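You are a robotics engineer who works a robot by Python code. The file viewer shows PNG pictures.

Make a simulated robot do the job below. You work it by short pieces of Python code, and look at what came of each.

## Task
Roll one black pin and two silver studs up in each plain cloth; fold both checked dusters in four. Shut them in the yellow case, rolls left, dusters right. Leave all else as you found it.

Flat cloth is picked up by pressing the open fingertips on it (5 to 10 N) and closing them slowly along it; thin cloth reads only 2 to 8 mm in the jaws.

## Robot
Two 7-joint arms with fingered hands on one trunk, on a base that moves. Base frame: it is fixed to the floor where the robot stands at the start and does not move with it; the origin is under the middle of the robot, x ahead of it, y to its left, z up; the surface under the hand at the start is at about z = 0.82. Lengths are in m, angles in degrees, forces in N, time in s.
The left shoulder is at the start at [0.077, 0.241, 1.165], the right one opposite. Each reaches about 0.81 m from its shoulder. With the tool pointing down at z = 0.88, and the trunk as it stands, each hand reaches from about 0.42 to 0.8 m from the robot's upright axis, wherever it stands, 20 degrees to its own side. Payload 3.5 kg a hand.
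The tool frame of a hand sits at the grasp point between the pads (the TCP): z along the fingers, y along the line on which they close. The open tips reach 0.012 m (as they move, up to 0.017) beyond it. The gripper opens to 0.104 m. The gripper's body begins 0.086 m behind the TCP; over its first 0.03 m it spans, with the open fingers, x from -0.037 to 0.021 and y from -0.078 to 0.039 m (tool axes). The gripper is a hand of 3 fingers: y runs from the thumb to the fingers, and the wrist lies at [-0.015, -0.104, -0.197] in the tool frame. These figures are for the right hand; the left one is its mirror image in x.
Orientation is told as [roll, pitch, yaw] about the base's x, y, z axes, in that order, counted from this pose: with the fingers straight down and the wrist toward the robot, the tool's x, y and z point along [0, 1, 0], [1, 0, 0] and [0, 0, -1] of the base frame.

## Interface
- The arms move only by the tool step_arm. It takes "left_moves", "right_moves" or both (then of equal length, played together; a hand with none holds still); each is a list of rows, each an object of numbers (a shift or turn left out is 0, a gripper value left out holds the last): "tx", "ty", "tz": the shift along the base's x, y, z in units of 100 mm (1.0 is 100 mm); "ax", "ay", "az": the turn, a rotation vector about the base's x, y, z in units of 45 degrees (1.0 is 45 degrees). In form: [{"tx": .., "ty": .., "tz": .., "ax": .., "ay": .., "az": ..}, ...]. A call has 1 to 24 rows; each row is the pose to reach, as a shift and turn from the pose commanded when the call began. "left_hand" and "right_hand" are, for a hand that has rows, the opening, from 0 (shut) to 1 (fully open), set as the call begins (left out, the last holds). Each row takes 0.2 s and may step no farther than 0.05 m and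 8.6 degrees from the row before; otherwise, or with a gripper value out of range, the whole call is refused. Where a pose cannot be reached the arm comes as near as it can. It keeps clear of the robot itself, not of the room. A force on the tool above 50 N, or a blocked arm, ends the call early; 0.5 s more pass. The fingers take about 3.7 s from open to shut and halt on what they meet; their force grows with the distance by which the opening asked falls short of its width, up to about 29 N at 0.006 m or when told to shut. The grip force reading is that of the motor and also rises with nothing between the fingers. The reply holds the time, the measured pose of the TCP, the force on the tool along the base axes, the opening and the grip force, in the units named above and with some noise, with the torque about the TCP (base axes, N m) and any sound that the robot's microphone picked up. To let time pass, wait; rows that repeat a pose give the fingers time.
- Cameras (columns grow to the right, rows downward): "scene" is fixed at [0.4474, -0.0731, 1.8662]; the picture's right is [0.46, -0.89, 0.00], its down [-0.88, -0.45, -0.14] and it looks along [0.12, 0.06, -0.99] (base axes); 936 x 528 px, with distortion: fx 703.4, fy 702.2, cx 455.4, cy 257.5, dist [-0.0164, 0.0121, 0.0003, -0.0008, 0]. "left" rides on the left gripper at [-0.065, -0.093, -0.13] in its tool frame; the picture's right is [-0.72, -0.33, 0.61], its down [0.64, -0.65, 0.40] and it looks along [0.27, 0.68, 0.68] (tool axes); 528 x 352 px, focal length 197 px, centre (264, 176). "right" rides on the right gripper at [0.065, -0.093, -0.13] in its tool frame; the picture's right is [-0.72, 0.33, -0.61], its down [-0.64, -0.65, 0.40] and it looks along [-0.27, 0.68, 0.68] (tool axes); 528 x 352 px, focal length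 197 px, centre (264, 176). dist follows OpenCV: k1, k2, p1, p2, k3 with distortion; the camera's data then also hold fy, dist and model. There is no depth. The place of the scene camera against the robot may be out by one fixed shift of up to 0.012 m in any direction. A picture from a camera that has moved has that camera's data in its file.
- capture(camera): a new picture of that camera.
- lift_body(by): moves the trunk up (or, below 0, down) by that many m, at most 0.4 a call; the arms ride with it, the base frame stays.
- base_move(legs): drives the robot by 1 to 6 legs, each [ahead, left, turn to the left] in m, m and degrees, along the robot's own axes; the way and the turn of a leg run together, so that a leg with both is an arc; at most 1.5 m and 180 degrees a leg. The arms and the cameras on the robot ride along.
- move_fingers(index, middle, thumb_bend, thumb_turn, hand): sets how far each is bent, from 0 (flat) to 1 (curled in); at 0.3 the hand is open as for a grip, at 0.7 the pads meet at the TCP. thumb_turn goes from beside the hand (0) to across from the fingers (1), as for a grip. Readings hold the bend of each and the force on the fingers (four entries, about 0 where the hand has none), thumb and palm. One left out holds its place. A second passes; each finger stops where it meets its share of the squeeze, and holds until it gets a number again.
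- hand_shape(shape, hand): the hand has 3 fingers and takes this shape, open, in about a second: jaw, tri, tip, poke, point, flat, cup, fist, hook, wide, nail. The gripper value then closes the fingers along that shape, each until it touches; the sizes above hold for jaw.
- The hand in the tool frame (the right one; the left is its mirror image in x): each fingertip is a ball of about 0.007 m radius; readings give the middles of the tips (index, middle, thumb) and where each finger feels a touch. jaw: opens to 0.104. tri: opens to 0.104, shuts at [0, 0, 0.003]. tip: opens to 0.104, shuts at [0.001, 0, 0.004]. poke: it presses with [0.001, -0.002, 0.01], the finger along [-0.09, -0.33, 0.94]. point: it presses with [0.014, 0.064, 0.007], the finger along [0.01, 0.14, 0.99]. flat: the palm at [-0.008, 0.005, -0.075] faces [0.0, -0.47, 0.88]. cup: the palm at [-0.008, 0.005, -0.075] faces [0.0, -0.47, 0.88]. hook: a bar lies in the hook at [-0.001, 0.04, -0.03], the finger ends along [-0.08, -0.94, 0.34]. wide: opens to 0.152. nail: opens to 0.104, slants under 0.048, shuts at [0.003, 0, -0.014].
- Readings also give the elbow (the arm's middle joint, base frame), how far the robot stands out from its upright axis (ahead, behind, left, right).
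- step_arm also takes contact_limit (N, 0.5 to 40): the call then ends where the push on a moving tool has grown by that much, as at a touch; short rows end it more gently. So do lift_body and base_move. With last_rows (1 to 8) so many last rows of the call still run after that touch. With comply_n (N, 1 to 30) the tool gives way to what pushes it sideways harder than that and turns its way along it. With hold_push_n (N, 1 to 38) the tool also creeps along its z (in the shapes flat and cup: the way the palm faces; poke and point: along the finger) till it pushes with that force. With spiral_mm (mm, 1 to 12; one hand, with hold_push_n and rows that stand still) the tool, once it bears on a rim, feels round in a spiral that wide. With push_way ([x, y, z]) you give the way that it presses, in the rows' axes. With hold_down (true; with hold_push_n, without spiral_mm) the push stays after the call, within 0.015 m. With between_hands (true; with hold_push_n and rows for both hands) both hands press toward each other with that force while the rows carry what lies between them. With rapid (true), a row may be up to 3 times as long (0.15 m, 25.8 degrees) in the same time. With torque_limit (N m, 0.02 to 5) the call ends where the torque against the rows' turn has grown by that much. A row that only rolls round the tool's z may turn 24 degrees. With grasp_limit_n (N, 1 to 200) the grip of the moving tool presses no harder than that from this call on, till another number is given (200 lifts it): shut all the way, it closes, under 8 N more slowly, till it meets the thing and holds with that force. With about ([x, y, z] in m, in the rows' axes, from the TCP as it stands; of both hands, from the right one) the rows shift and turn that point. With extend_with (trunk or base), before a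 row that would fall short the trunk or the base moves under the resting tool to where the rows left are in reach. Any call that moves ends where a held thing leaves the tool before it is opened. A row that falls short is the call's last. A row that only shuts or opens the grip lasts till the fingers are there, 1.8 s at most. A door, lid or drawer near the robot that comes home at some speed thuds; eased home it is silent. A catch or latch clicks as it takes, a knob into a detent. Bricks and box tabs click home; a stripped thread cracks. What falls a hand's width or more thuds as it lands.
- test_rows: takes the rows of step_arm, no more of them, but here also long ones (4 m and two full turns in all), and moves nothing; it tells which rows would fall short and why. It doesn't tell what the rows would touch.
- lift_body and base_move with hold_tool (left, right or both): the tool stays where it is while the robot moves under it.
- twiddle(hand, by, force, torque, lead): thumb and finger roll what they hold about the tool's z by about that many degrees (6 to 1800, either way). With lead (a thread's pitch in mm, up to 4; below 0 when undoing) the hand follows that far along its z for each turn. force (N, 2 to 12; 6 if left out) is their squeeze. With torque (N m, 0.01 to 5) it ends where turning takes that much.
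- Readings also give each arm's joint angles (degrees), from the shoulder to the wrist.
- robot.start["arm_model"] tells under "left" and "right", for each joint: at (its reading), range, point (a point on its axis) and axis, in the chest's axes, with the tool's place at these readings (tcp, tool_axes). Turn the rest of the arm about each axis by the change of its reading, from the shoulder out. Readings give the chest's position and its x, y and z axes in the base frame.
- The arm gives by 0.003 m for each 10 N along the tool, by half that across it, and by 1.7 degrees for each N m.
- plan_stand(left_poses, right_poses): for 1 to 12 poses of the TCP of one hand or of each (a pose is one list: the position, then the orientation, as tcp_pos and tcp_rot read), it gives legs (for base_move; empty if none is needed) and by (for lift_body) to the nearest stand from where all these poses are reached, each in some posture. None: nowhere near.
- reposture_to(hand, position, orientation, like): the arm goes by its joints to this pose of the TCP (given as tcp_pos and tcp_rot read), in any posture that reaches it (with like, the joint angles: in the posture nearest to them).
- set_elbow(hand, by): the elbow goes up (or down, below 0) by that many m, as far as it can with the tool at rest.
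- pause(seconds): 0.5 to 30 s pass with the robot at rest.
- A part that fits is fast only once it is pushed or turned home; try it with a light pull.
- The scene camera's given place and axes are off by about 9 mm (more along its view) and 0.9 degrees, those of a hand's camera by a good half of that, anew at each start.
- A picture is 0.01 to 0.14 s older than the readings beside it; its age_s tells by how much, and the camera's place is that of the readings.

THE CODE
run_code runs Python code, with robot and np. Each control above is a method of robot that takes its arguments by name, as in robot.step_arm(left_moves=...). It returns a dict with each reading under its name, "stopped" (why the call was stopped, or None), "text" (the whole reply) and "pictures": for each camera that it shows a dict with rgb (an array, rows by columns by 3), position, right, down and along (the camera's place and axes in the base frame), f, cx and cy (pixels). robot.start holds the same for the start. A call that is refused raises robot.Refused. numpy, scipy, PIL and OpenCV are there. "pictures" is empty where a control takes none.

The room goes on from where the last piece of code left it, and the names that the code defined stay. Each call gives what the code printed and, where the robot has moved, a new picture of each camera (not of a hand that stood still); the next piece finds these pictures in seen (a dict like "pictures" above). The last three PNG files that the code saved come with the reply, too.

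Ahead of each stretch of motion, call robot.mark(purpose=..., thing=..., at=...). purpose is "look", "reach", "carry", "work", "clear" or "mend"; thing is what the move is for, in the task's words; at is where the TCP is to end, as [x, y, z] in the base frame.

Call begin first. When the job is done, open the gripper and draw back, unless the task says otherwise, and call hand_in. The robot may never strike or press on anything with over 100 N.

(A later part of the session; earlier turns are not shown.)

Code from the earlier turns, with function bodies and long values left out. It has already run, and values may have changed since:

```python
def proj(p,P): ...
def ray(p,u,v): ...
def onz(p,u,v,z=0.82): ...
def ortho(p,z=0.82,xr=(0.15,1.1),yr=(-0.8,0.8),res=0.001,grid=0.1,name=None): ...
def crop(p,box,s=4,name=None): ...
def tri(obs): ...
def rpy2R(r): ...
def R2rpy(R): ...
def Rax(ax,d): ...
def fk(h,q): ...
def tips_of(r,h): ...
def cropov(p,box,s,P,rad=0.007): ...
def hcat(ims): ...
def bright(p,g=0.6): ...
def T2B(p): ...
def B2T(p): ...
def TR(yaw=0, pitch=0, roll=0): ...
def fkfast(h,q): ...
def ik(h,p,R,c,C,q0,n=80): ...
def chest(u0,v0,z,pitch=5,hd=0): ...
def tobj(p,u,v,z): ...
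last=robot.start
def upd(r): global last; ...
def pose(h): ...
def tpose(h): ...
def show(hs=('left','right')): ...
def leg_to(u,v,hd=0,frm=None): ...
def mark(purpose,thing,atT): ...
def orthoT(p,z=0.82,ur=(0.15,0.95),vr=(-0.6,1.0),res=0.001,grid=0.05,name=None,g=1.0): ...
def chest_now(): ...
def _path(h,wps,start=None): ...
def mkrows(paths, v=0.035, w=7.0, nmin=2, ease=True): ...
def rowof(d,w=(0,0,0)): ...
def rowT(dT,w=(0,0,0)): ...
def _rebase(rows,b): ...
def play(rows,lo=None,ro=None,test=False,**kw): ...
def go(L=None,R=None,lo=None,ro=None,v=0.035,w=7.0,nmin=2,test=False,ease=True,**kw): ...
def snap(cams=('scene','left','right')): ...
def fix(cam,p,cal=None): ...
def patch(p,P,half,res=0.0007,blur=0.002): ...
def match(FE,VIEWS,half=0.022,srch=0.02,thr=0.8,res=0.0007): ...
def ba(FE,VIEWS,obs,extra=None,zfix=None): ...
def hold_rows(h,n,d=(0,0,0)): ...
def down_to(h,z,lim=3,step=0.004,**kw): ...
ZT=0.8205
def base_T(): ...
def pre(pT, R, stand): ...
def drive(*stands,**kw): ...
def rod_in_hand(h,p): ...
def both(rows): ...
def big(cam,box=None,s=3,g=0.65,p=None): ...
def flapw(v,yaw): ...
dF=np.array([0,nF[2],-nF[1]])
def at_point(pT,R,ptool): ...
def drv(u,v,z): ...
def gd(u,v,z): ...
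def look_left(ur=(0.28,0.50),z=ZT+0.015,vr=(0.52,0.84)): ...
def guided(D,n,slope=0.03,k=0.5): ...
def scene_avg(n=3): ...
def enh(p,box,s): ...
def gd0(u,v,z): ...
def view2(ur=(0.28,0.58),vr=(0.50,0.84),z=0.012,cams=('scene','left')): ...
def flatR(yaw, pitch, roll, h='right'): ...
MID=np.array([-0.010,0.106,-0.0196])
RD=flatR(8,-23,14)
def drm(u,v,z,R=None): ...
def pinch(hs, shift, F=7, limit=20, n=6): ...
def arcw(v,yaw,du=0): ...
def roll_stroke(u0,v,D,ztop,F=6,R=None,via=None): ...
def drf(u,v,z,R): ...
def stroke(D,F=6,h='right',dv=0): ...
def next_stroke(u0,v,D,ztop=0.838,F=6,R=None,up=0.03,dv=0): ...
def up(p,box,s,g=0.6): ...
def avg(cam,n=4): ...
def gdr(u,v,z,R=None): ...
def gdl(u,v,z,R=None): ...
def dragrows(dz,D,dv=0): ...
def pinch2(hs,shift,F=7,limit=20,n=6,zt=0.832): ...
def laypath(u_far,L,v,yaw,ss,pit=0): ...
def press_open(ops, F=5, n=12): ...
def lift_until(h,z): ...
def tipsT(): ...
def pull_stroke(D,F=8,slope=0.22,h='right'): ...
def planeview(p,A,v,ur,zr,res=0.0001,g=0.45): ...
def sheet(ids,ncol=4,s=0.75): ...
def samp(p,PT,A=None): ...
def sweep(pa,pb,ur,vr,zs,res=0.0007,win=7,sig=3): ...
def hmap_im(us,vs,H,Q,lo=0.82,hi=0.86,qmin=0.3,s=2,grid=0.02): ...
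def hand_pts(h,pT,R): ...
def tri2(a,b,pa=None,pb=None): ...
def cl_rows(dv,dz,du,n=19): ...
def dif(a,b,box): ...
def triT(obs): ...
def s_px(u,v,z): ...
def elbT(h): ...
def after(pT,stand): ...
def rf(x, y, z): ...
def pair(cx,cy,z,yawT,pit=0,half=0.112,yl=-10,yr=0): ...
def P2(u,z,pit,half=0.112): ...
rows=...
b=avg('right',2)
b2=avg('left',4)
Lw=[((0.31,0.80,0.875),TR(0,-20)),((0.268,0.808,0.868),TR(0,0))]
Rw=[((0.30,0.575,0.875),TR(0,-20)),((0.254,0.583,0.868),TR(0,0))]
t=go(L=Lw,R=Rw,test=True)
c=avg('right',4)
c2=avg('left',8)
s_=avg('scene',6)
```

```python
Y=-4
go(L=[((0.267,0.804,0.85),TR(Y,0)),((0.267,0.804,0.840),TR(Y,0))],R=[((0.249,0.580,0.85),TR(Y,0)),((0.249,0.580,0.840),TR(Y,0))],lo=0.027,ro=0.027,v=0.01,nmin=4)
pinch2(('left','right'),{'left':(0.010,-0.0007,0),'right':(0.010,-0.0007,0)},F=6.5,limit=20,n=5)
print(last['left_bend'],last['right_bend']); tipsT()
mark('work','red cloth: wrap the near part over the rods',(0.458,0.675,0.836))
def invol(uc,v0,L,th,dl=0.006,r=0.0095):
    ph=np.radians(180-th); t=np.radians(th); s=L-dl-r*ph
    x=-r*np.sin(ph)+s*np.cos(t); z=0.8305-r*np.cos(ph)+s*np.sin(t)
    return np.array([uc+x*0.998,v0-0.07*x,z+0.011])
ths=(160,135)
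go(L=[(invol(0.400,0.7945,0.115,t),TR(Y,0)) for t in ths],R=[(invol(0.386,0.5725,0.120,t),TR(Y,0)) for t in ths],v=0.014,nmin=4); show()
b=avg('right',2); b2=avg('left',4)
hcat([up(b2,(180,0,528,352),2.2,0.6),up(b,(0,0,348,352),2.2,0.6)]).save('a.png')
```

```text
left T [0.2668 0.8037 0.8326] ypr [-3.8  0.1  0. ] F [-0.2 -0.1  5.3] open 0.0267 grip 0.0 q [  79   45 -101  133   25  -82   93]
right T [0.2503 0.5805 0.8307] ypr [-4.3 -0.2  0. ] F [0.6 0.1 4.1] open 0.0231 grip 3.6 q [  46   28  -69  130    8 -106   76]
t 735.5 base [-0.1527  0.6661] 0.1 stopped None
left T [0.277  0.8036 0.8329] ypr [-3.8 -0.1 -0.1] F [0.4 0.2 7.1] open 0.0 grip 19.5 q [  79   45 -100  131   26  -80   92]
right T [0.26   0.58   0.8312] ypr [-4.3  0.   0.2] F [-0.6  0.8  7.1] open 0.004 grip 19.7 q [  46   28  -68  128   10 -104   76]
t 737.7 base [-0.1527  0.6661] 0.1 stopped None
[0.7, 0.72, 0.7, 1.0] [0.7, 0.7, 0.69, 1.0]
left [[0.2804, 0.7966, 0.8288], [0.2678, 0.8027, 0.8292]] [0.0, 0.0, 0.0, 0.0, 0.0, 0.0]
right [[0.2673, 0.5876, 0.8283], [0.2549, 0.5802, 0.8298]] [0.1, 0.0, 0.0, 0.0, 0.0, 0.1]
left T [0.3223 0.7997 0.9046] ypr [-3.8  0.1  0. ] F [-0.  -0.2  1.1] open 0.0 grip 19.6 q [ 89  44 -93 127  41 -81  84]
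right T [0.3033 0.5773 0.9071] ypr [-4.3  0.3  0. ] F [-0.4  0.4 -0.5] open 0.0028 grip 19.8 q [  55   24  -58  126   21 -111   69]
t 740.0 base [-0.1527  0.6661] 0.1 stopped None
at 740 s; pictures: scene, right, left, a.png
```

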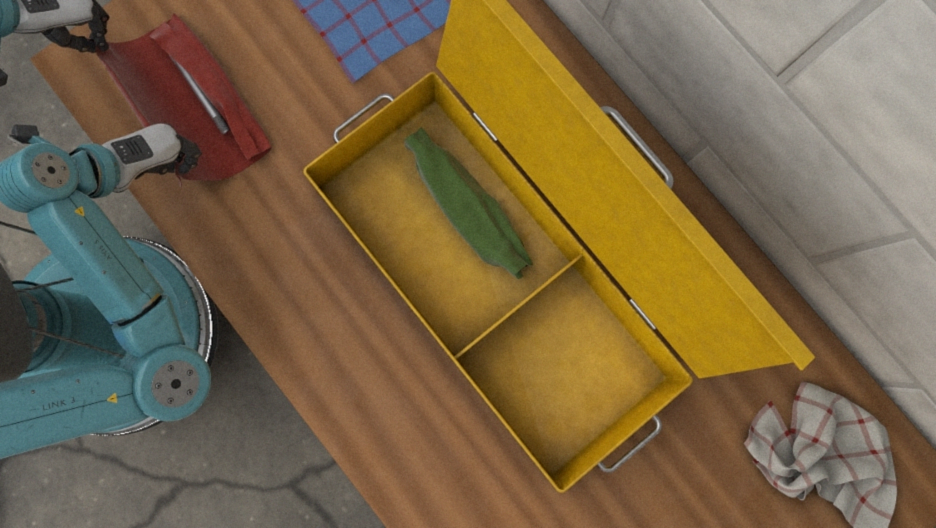

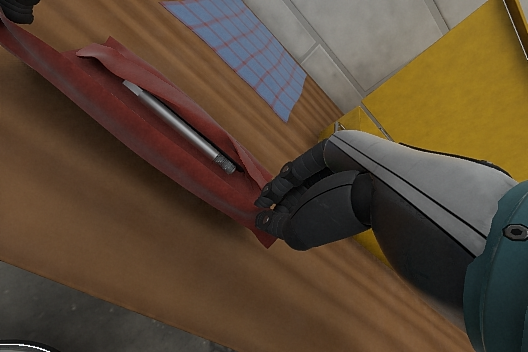

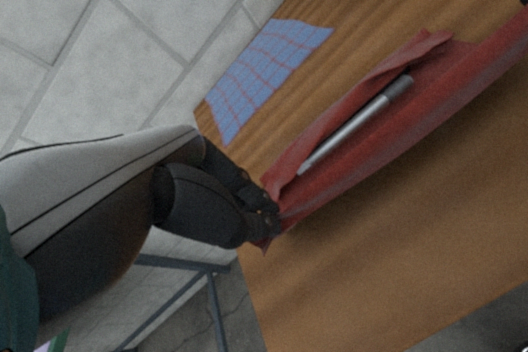

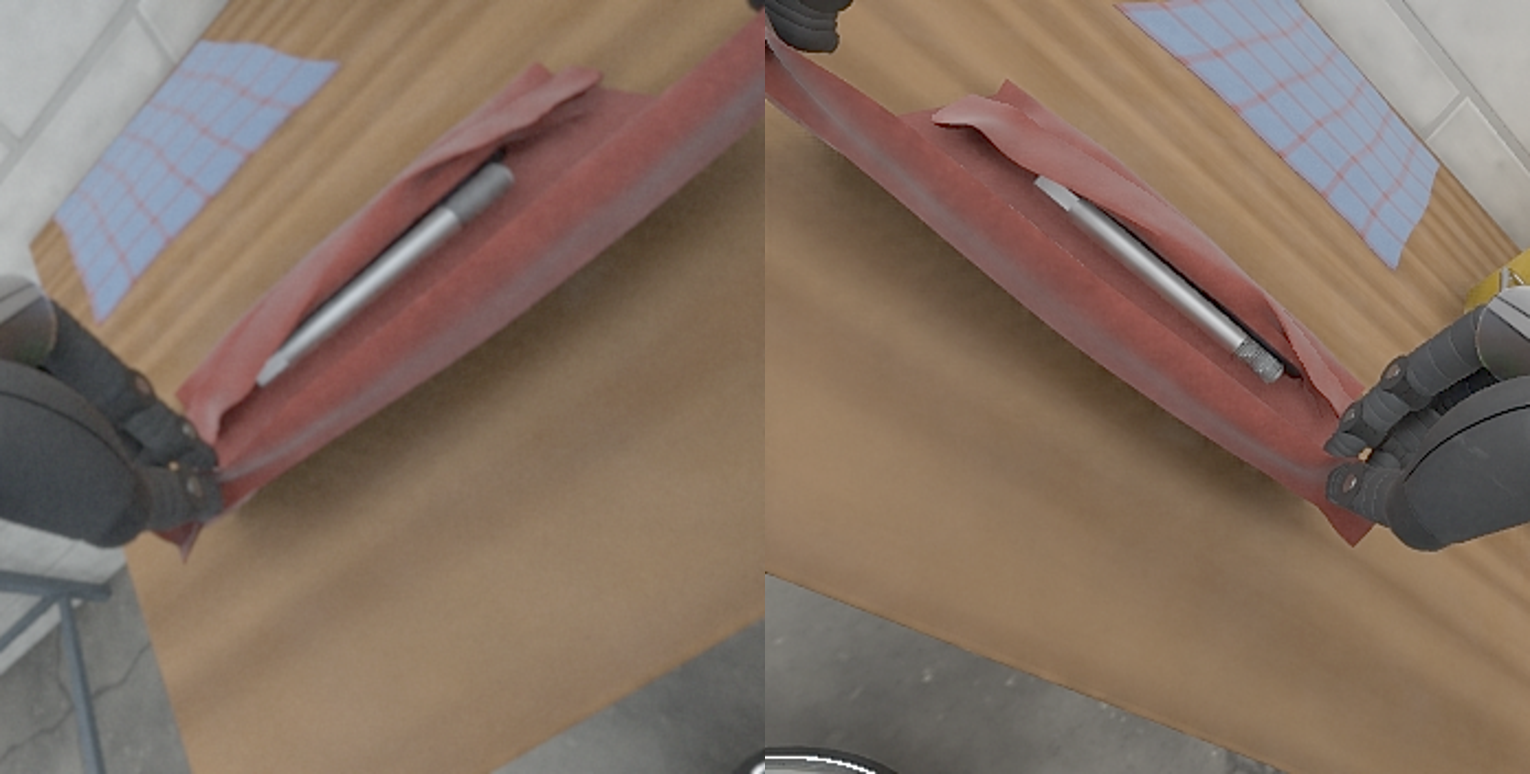

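```python
ths=(112,90,68)
Lw=[(invol(0.400,0.7945,0.115,t,0.012),TR(Y,0)) for t in ths]+[((0.452,0.791,0.885),TR(Y,0)),((0.456,0.790,0.855),TR(Y,0)),((0.452,0.790,0.838),TR(Y,0))]
Rw=[(invol(0.386,0.5725,0.120,t,0.012),TR(Y,0)) for t in ths]+[((0.443,0.568,0.888),TR(Y,0)),((0.449,0.567,0.856),TR(Y,0)),((0.446,0.567,0.838),TR(Y,0))]
print([w[0].round(3) for w in Rw[:3]])
go(L=Lw,R=Rw,v=0.014); show()
b=avg('right',3); b2=avg('left',4)
hcat([up(b2,(180,0,528,352),2.2,0.6),up(b,(0,0,348,352),2.2,0.6)]).save('a.png')
orthoT(fix('scene',avg('scene',4)),z=0.838,ur=(0.33,0.50),vr=(0.52,0.85),res=0.0003,grid=0.02,g=0.6).save('b.png')
```

```text
[array([0.341, 0.576, 0.928]), array([0.377, 0.573, 0.935]), array([0.411, 0.571, 0.928])]
left T [0.451  0.7898 0.838 ] ypr [-4.3  0.1 -0.1] F [ 1.2 -0.7  1.6] open 0.0 grip 20.0 q [ 84  31 -94  90  42 -61  69]
right T [0.4463 0.5678 0.8374] ypr [-3.8 -0.1 -0.3] F [-0.2  0.  -0.1] open 0.0028 grip 19.9 q [ 60  19 -58  88  20 -82  57]
t 743.8 base [-0.1527  0.6661] 0.1 stopped None
at 744 s; pictures: scene, right, left, a.png, b.png
```

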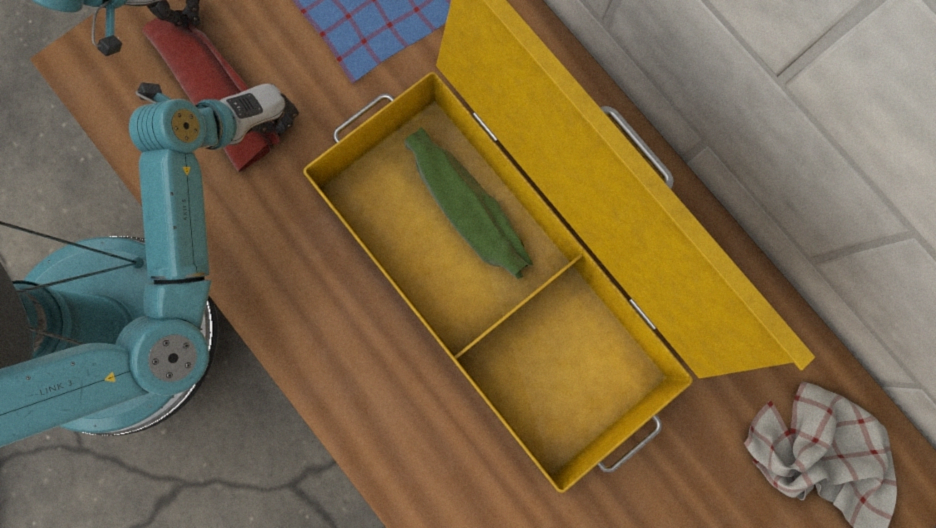

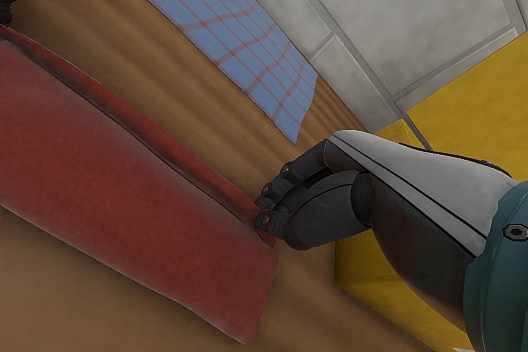

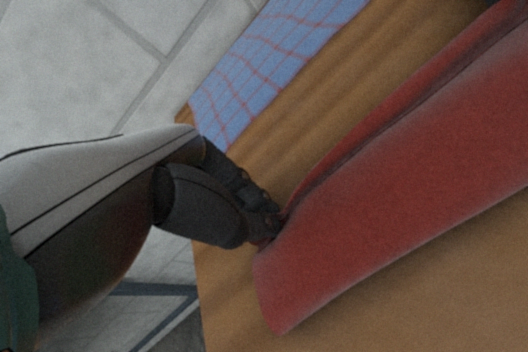

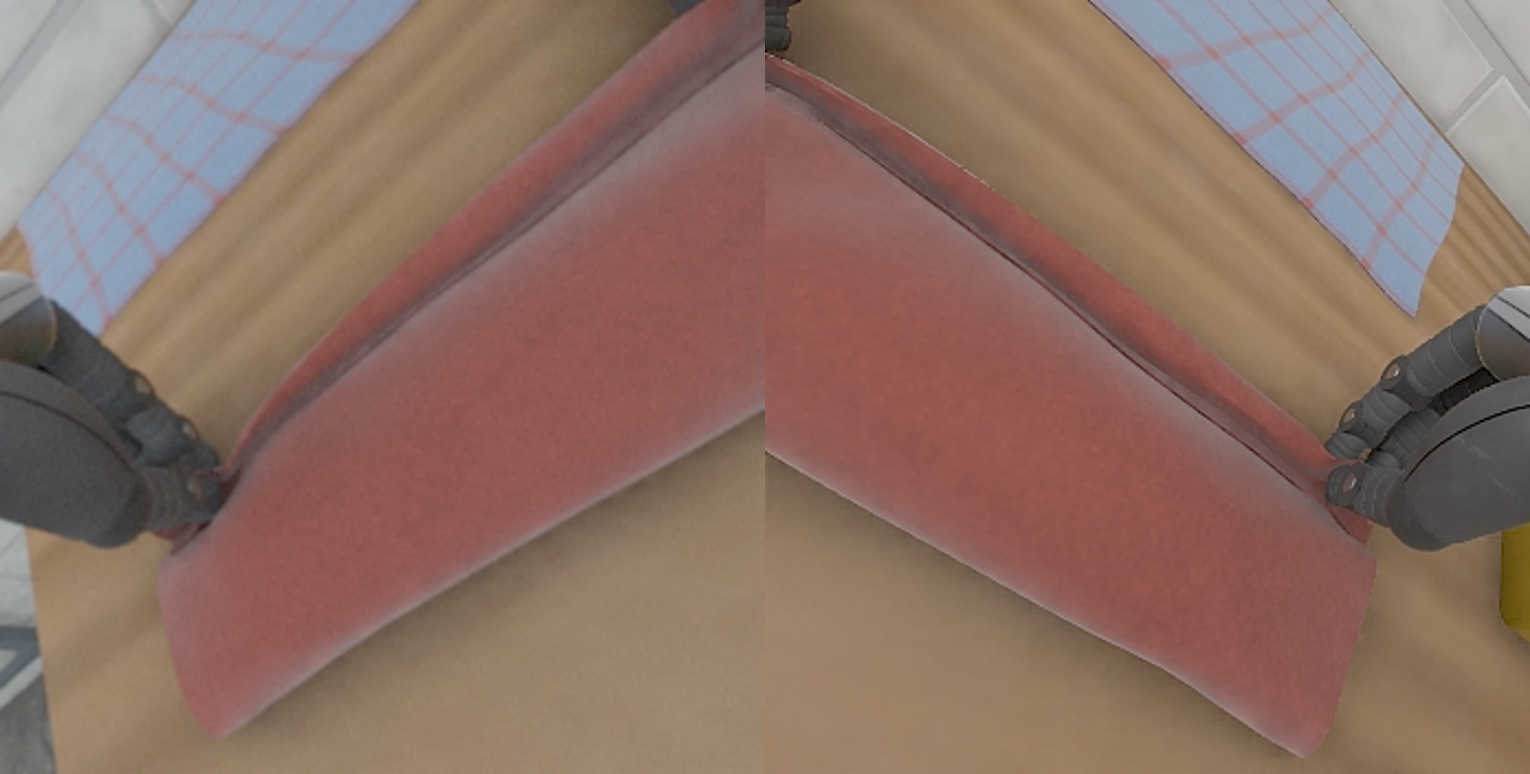

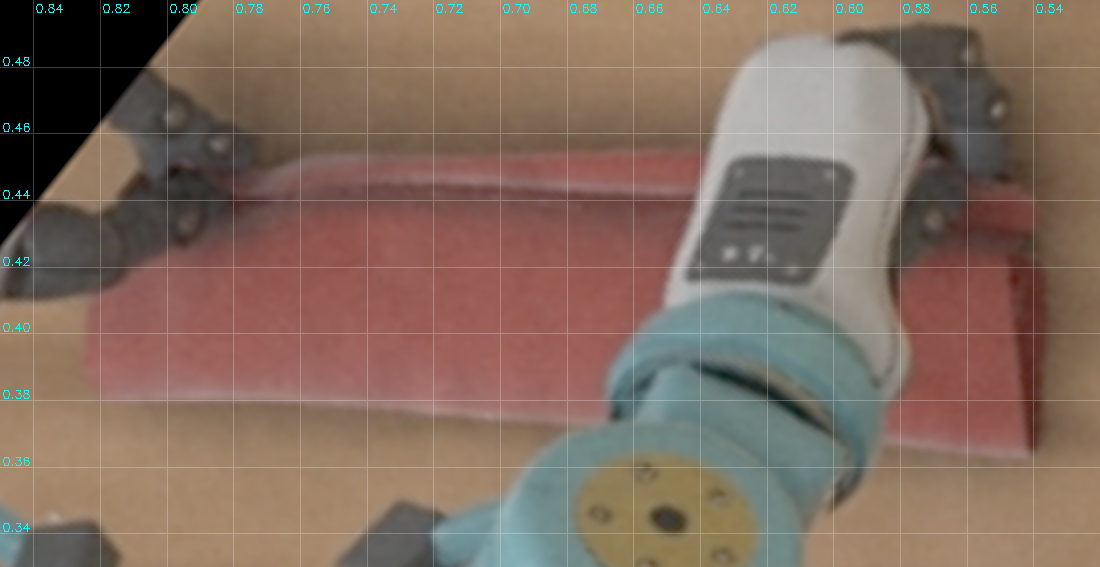

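```python
go(L=[((0.470,0.790,0.836),TR(Y,0))],R=[((0.465,0.565,0.836),TR(Y,0))],v=0.005,nmin=4); show()
s1=avg('scene',4); b=avg('right',3); b2=avg('left',4)
orthoT(fix('scene',s1),z=0.838,ur=(0.33,0.52),vr=(0.52,0.85),res=0.0003,grid=0.02,g=0.6).save('b.png')
hcat([up(b2,(180,0,528,352),2.2,0.6),up(b,(0,0,348,352),2.2,0.6)]).save('a.png')
```

```text
left T [0.4707 0.79   0.8362] ypr [-3.8  0.1  0. ] F [-0.4 -1.5  1.9] open 0.0 grip 20.0 q [ 84  29 -93  84  44 -59  66]
right T [0.4652 0.5649 0.8367] ypr [-3.8 -0.1 -0.2] F [-0.5  0.8 -0.6] open 0.0027 grip 20.0 q [ 61  17 -58  82  21 -79  55]
t 745.4 base [-0.1527  0.6661] 0.1 stopped None
at 746 s; pictures: scene, right, left, b.png, a.png
```

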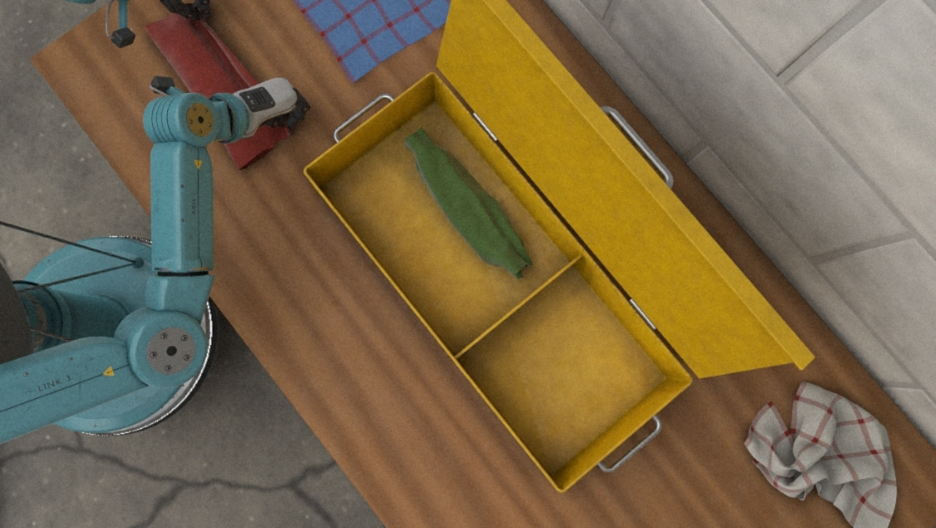

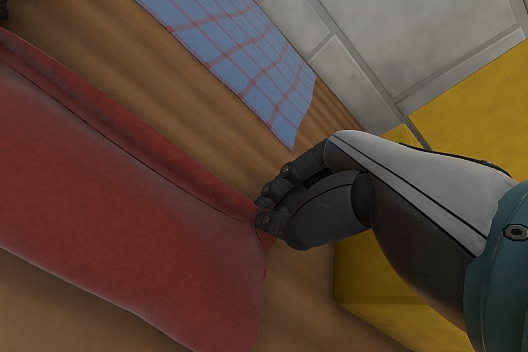

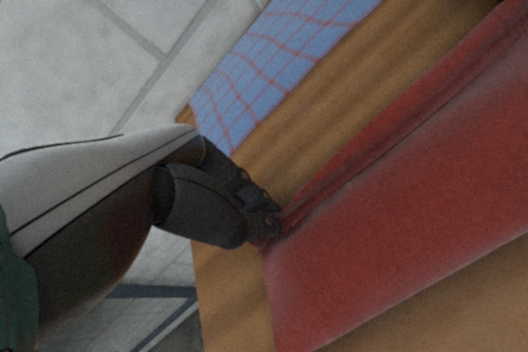

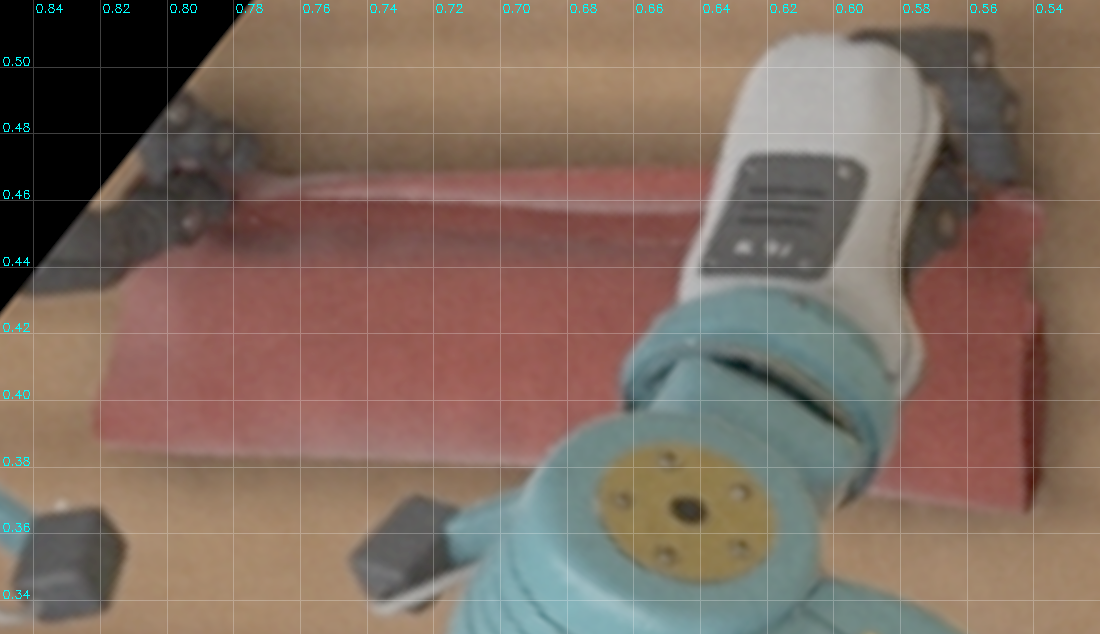

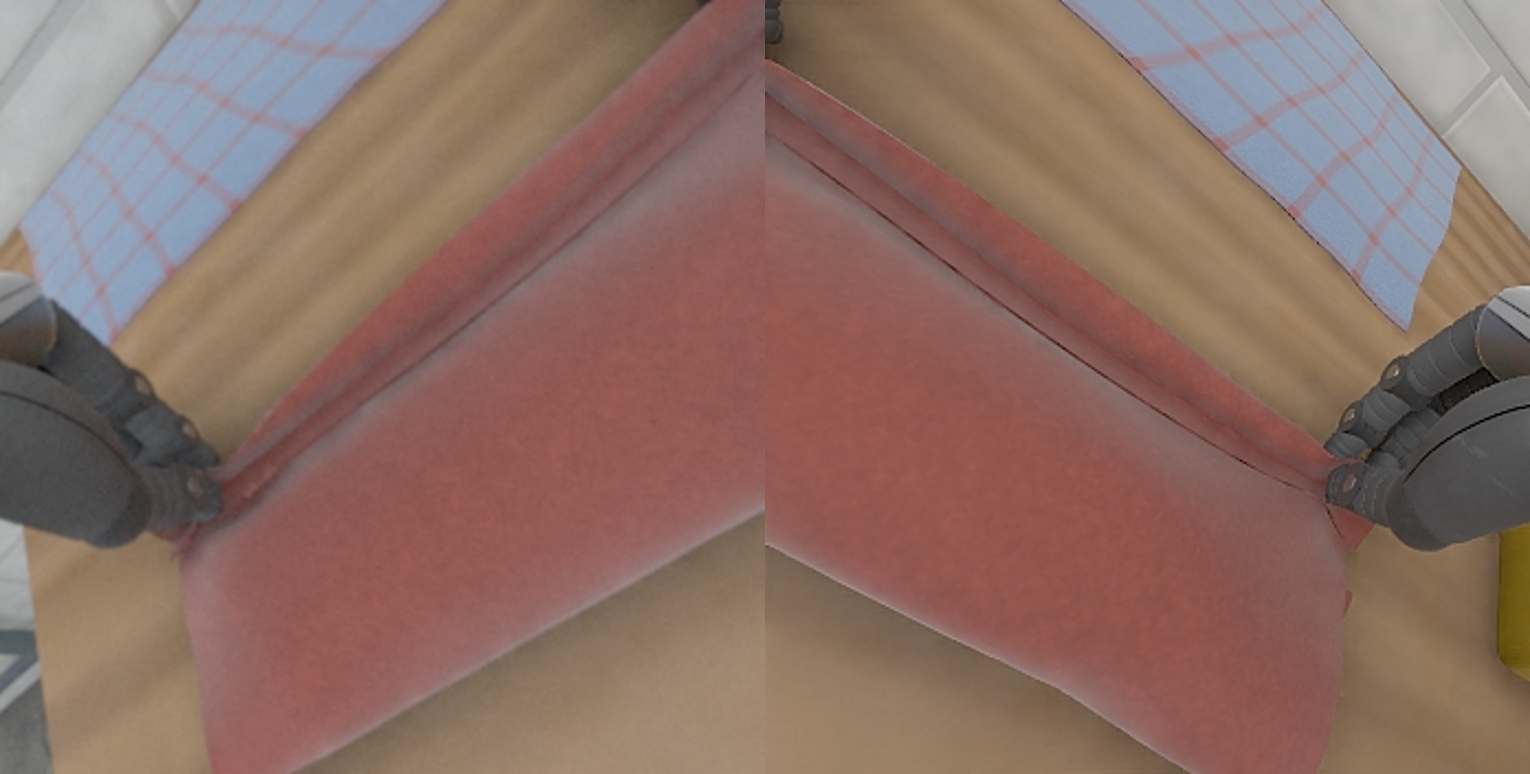

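```python
go(L=[((0.474,0.790,0.836),TR(Y,0))],R=[((0.473,0.565,0.836),TR(Y,0))],v=0.005,nmin=2)
mark('clear','red cloth: sweep the hem outward',(0.52,0.675,0.86))
rows=[rowT((a,-0.07*a,z)) for a,z in ((0.003,0),(0.007,0),(0.012,0),(0.020,0),(0.028,0),(0.036,0),(0.044,0),(0.052,0.001),(0.058,0.006),(0.060,0.016),(0.056,0.030),(0.048,0.040))]
play(both(rows),lo=0.02,ro=0.02); show()
s1=avg('scene',4); b=avg('right',3); b2=avg('left',4)
orthoT(fix('scene',s1),z=0.83,ur=(0.33,0.56),vr=(0.52,0.85),res=0.0003,grid=0.02,g=0.6).save('b.png')
hcat([up(b2,(180,0,528,352),2.2,0.6),up(b,(0,0,348,352),2.2,0.6)]).save('a.png')
```

```text
left T [0.522  0.7871 0.8755] ypr [-4.3 -0.2  0.4] F [ 0.5 -0.6  1.2] open 0.021 grip 0.1 q [ 88  22 -91  69  52 -57  54]
right T [0.5212 0.5605 0.8756] ypr [-4.3  0.2  0.1] F [-0.2  0.2 -0.9] open 0.0191 grip 0.1 q [ 70  11 -54  66  25 -75  46]
t 749.5 base [-0.1527  0.6661] 0.1 stopped None
at 750 s; pictures: scene, right, left, b.png, a.png
```

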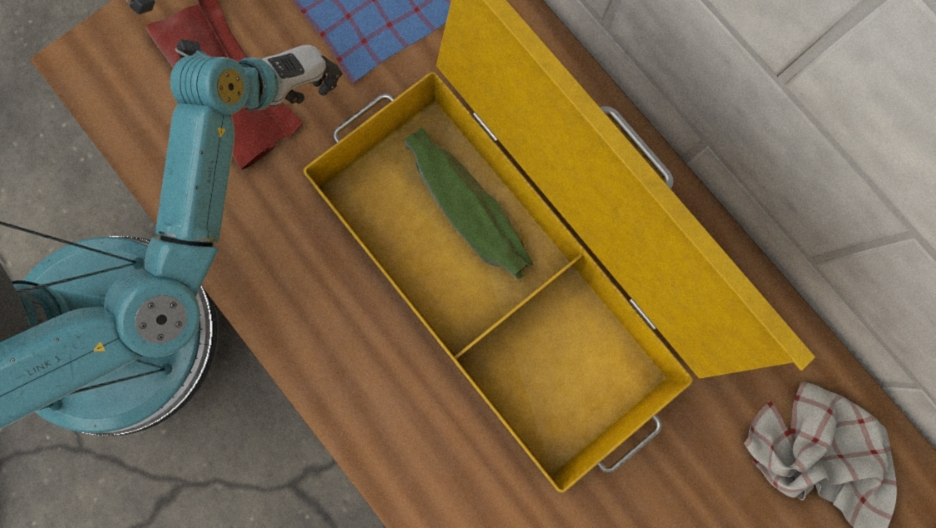

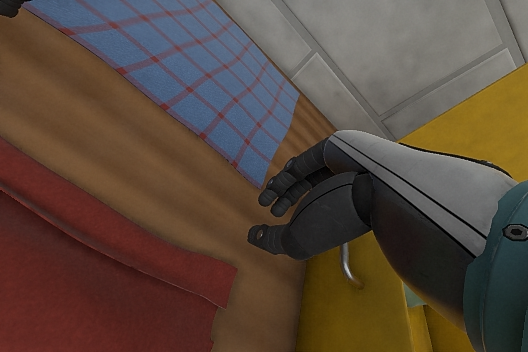

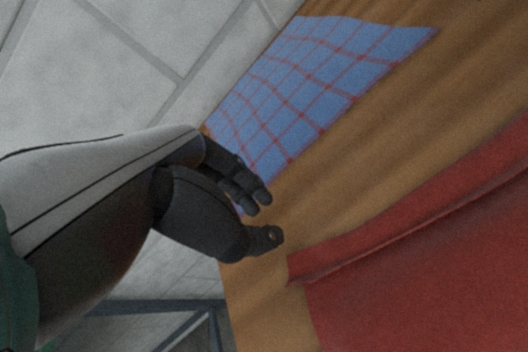

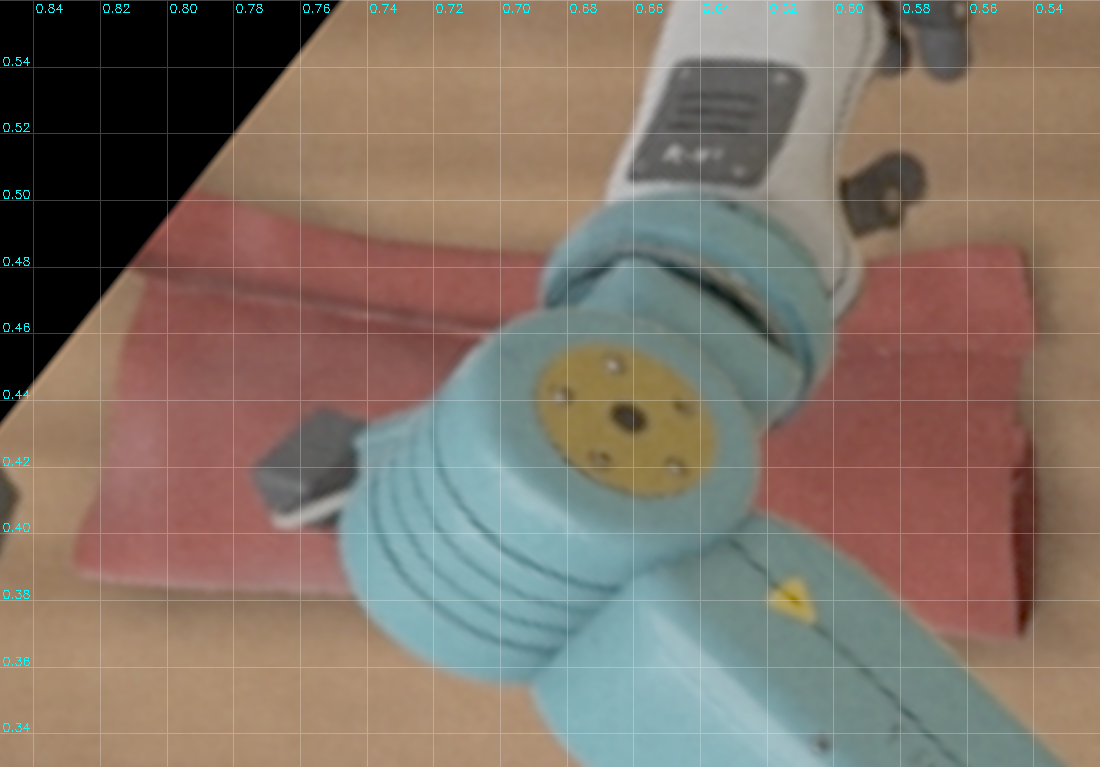

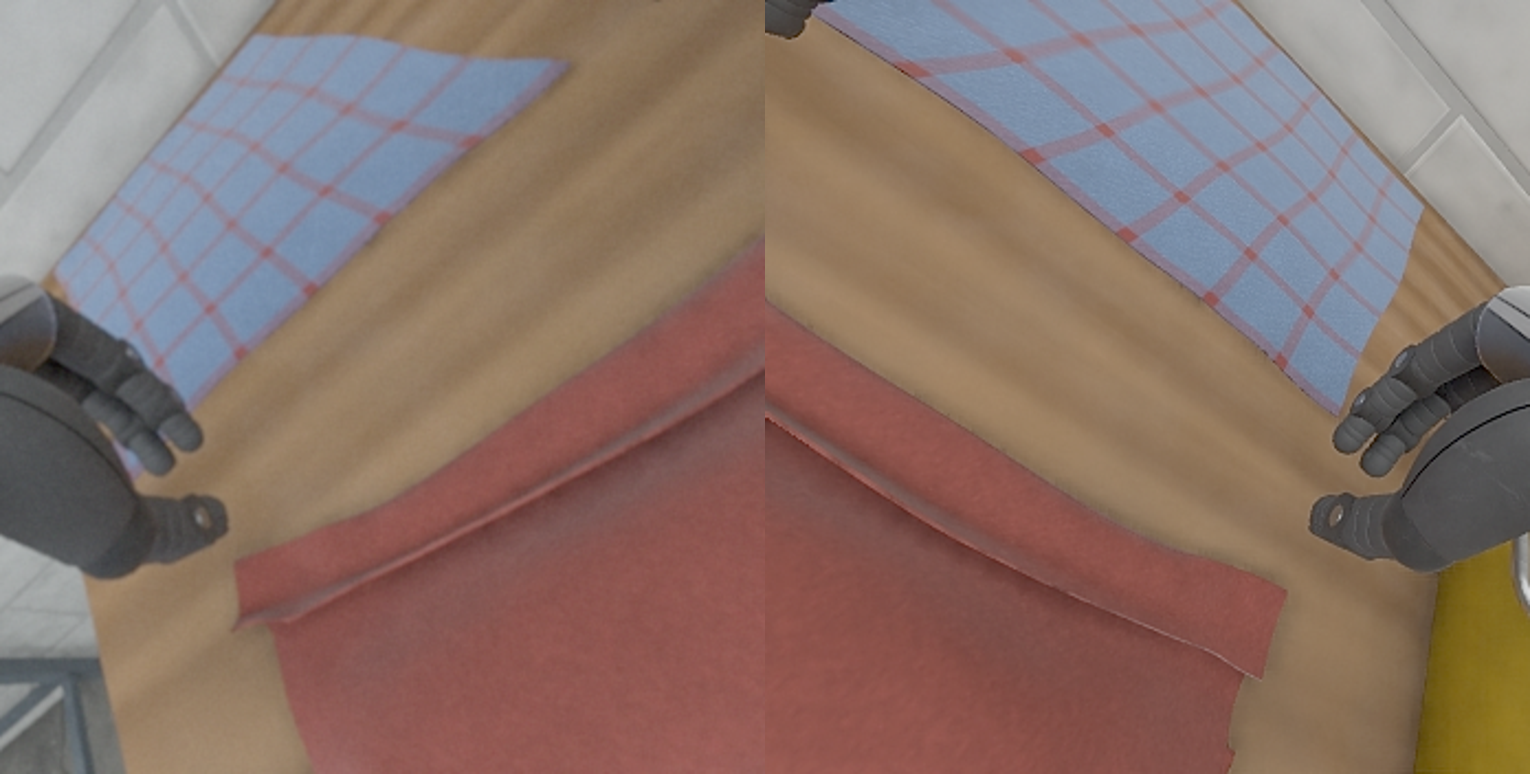

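```python
show(); tipsT()
ps=scene_avg(3)
up(ps,(0,0,936,528),1.5,0.7).save('a.png')
o=snap(('left','right'))
hcat([up(o['left'],(0,0,528,352),1.6,0.6),up(o['right'],(0,0,528,352),1.6,0.6)]).save('b.png')
ims=[orthoT(fix('scene',ps),z=ZT+0.012,ur=(0.30,0.60),vr=(0.50,0.88),res=0.0006,grid=0.02,g=0.65)]
for c in ('left','right'): ims.append(orthoT(fix(c,o[c]),z=ZT+0.012,ur=(0.30,0.60),vr=(0.50,0.88),res=0.0006,grid=0.02,g=0.65))
hcat(ims).save('c.png')
print(MID, dF, RD)
```

```text
left T [0.522  0.7871 0.8755] ypr [-4.3 -0.2  0.4] F [ 0.5 -0.6  1.2] open 0.021 grip 0.1 q [ 88  22 -91  69  52 -57  54]
right T [0.5212 0.5605 0.8756] ypr [-4.3  0.2  0.1] F [-0.2  0.2 -0.9] open 0.0191 grip 0.1 q [ 70  11 -54  66  25 -75  46]
t 749.5 base [-0.1527  0.6661] 0.1 stopped None
left [[0.539, 0.7791, 0.8707], [0.5033, 0.7879, 0.8721]] [0.0, 0.1, 0.0, 0.0, 0.0, 0.0]
right [[0.5383, 0.5655, 0.8709], [0.5029, 0.5612, 0.8723]] [0.1, 0.1, 0.0, 0.0, 0.1, 0.1]
[-0.01    0.106  -0.0196] [0.     0.8821 0.4711] [[ 0.2833  0.8541  0.4361]
 [ 0.9283 -0.3585  0.0991]
 [ 0.241   0.3768 -0.8944]]
at 750 s; pictures: a.png, b.png, c.png
```

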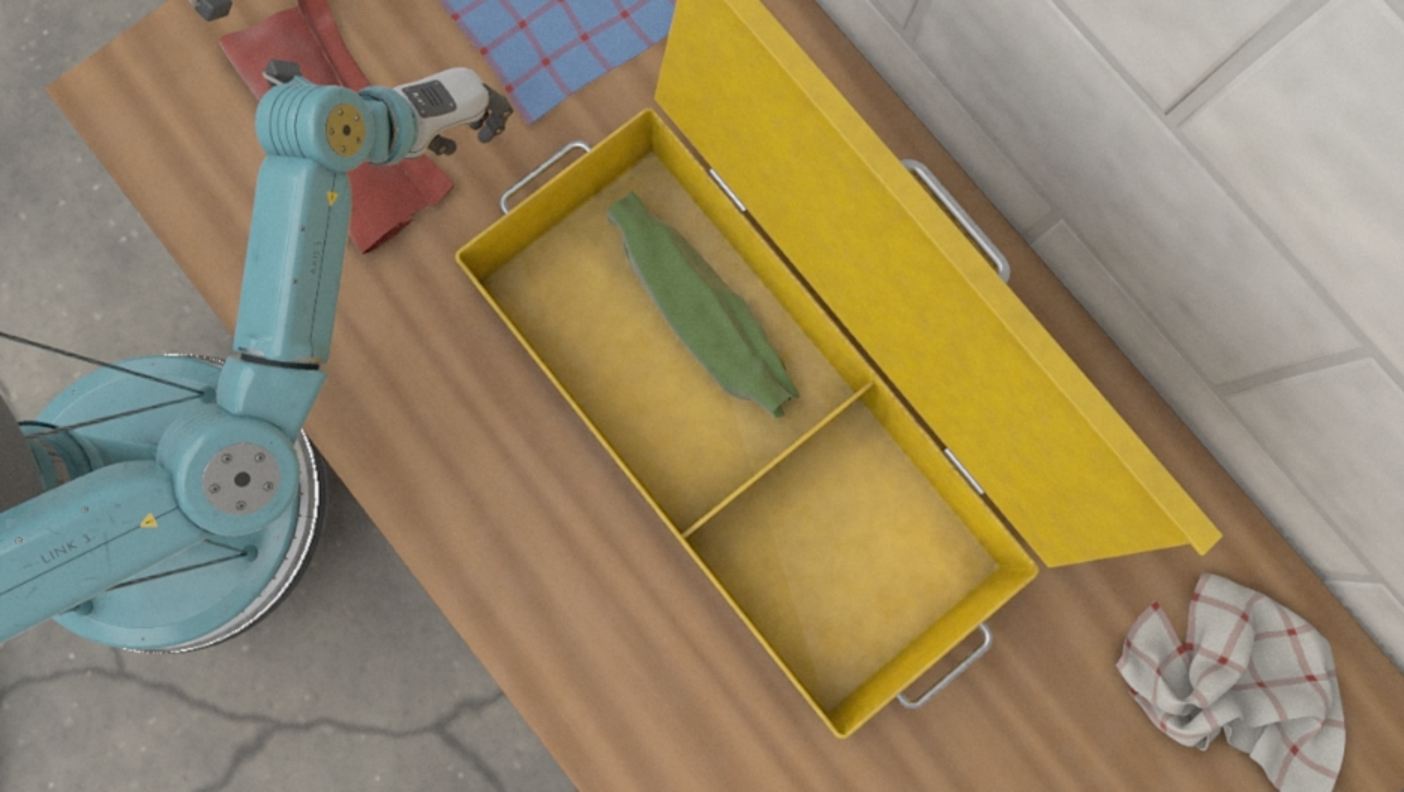

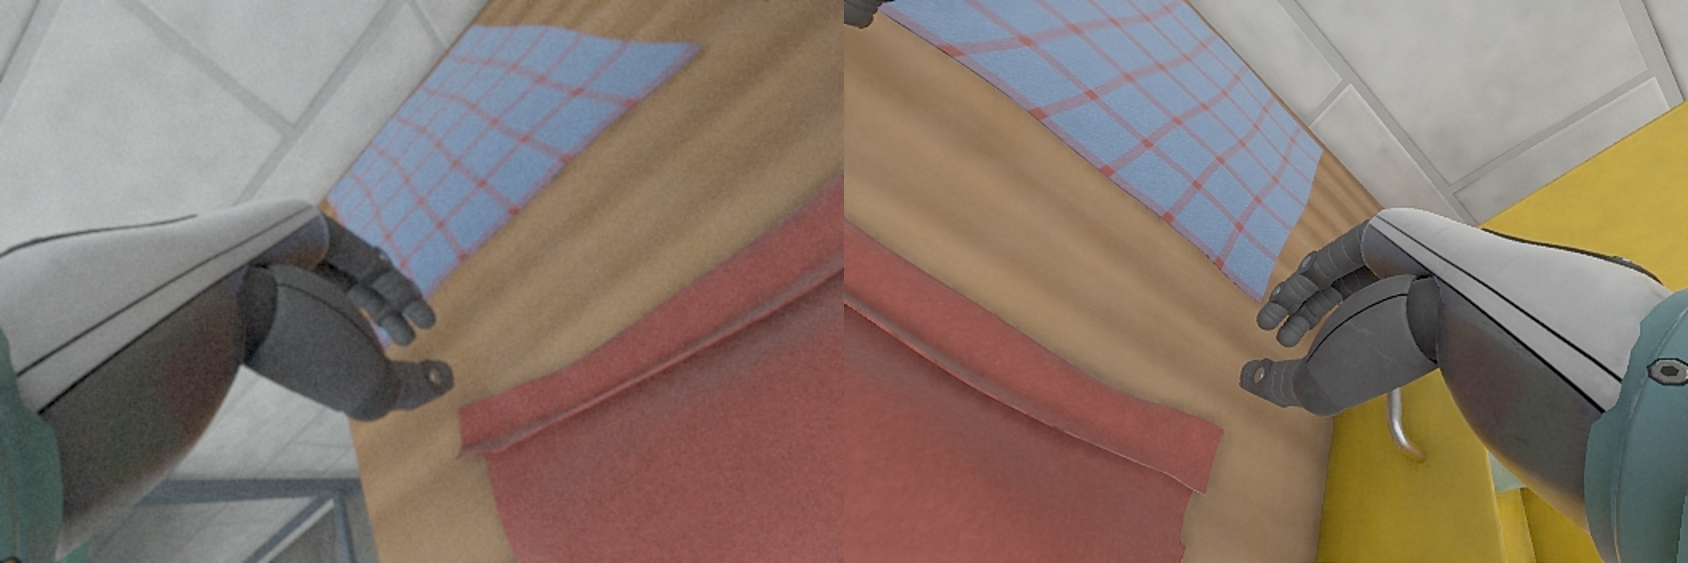

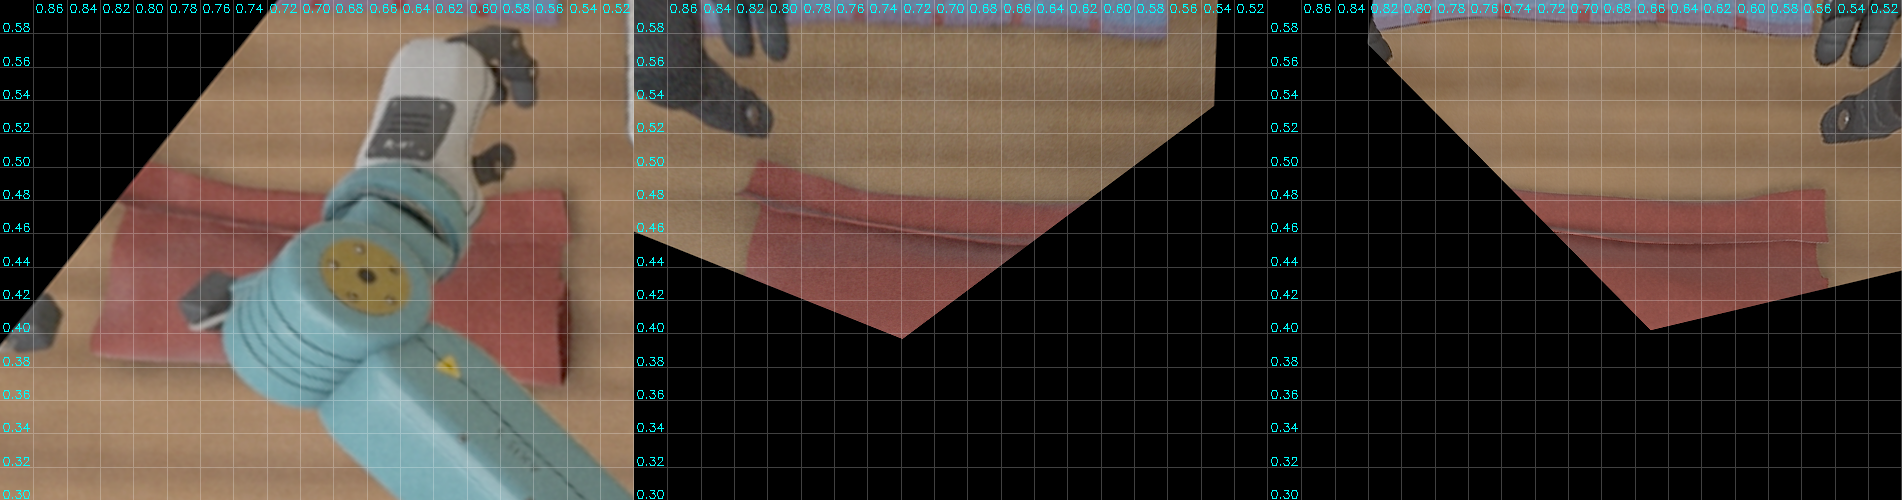

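```python
RD=flatR(0,-30,18)
print(B2T(RD@dF), B2T(RD@np.array([0,-0.47,0.88])))
p0=drm(0.486,0.675,0.872); p1=drm(0.486,0.675,0.858); p2=drm(0.40,0.675,0.856); p3=drm(0.34,0.675,0.856)
print(p1[0], {k:v.round(3) for k,v in hand_pts('right',*p1).items()})
Lp=[((0.46,0.85,0.90),TR(-15)),((0.40,0.89,0.90),TR(-30))]
go(L=Lp,R=[drm(0.56,0.62,0.90,flatR(0,-15,9)),p0],test=True)
go(R=[p0,p1,p2,p3],test=True)
```

```text
[ 0.9995 -0.      0.033 ] [ 0.0314  0.3083 -0.9483]
[0.4038 0.7053 0.7944] {'cam': array([0.258, 0.745, 0.877]), 'b1': array([0.388, 0.692, 0.902]), 'b2': array([0.286, 0.709, 0.846]), 'wrist': array([0.216, 0.652, 0.902]), 'tcp': array([0.404, 0.705, 0.794])}
8 rows: every row is in reach
left fingertips at the last pose, as now bent (base frame): [[0.729, 0.637, 0.896], [0.743, 0.647, 0.896], [0.713, 0.669, 0.897]]
right fingertips at the last pose, as now bent (base frame): [[0.67, 0.482, 0.815], [0.664, 0.467, 0.809], [0.642, 0.493, 0.797]]
14 rows: every row is in reach
right fingertips at the last pose, as now bent (base frame): [[0.536, 0.54, 0.799], [0.53, 0.525, 0.793], [0.508, 0.552, 0.781]]
at 750 s; pictures: scene
```

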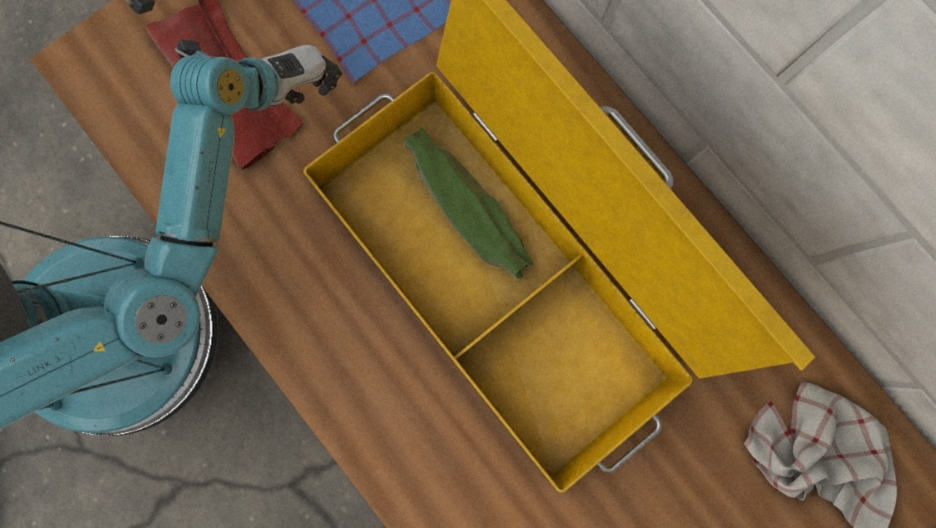

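```python
mark('reach','red plain cloth',p1[0])
upd(robot.hand_shape(shape='flat',hand='right'))
print(np.round(last['right_fingertips'],4))
tp=np.array(last['right_fingertips'])
for nm,pp in (('start',p1),('end',p3)):
    print(nm,[(pp[0]+B2T(pp[1]@t)).round(4).tolist() for t in tp])
```

```text
[[ 0.0114  0.0911 -0.0185]
 [-0.0111  0.103  -0.0157]
 [ 0.0463  0.0543 -0.0464]]
start [[0.4734, 0.6978, 0.8566], [0.4854, 0.6755, 0.853], [0.4273, 0.7288, 0.8728]]
end [[0.3274, 0.6978, 0.8546], [0.3394, 0.6755, 0.851], [0.2813, 0.7288, 0.8708]]
at 750 s; pictures: scene, right
```

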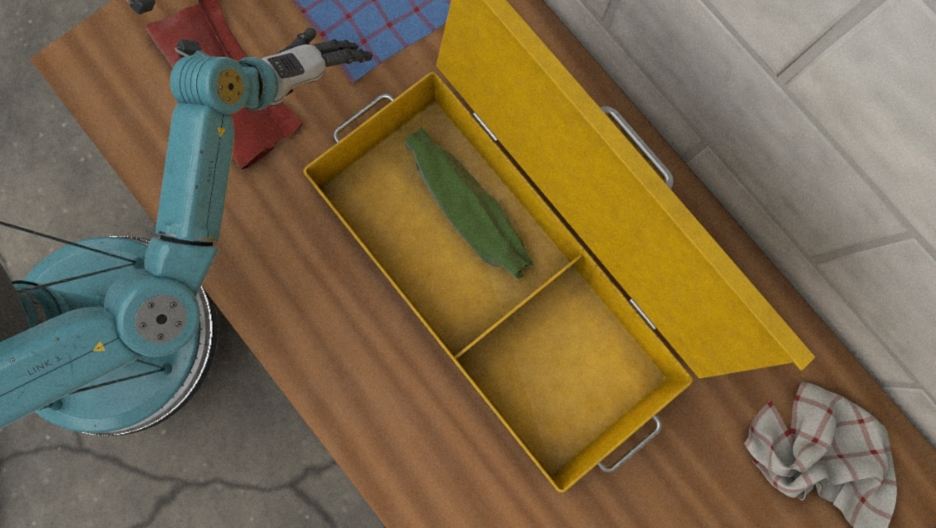

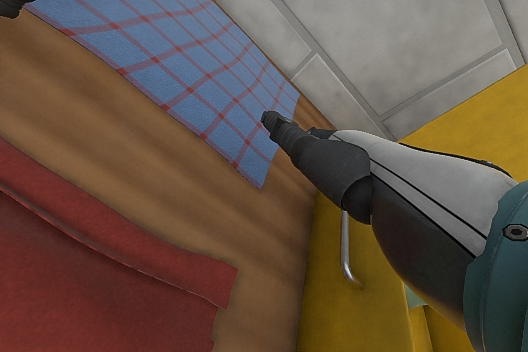

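```python
p1=drm(0.486,0.675,0.862)
go(L=Lp,R=[drm(0.56,0.62,0.90,flatR(0,-15,9)),drm(0.495,0.67,0.876),p1],v=0.025,w=5)
show(); print(B2T(tips_of(last,'right')).round(4))
o=snap(('left','right'))
hcat([up(o['left'],(0,0,528,352),1.8,0.6),up(o['right'],(0,0,528,352),1.8,0.6)]).save('b.png')
```

```text
Traceback (most recent call last):
  File "code223", line 3, in <module>
    go(L=Lp,R=[drm(0.56,0.62,0.90,flatR(0,-15,9)),drm(0.495,0.67,0.876),p1],v=0.025,w=5)
    ~~^^^^^^^^^^^^^^^^^^^^^^^^^^^^^^^^^^^^^^^^^^^^^^^^^^^^^^^^^^^^^^^^^^^^^^^^^^^^^^^^^^
  File "code10", line 53, in go
    return play(mkrows(paths,v,w,nmin,ease),lo,ro,test,**kw)
                ~~~~~~^^^^^^^^^^^^^^^^^^^^^
  File "code10", line 13, in mkrows
    seg=np.maximum(seg,np.maximum(np.linalg.norm(np.diff(P,axis=0),axis=1)/v,np.degrees(np.linalg.norm(np.diff(W,axis=0),axis=1))/w))
ValueError: operands could not be broadcast together with shapes (2,) (3,)
at 750 s; pictures: none, as the robot has not moved
```

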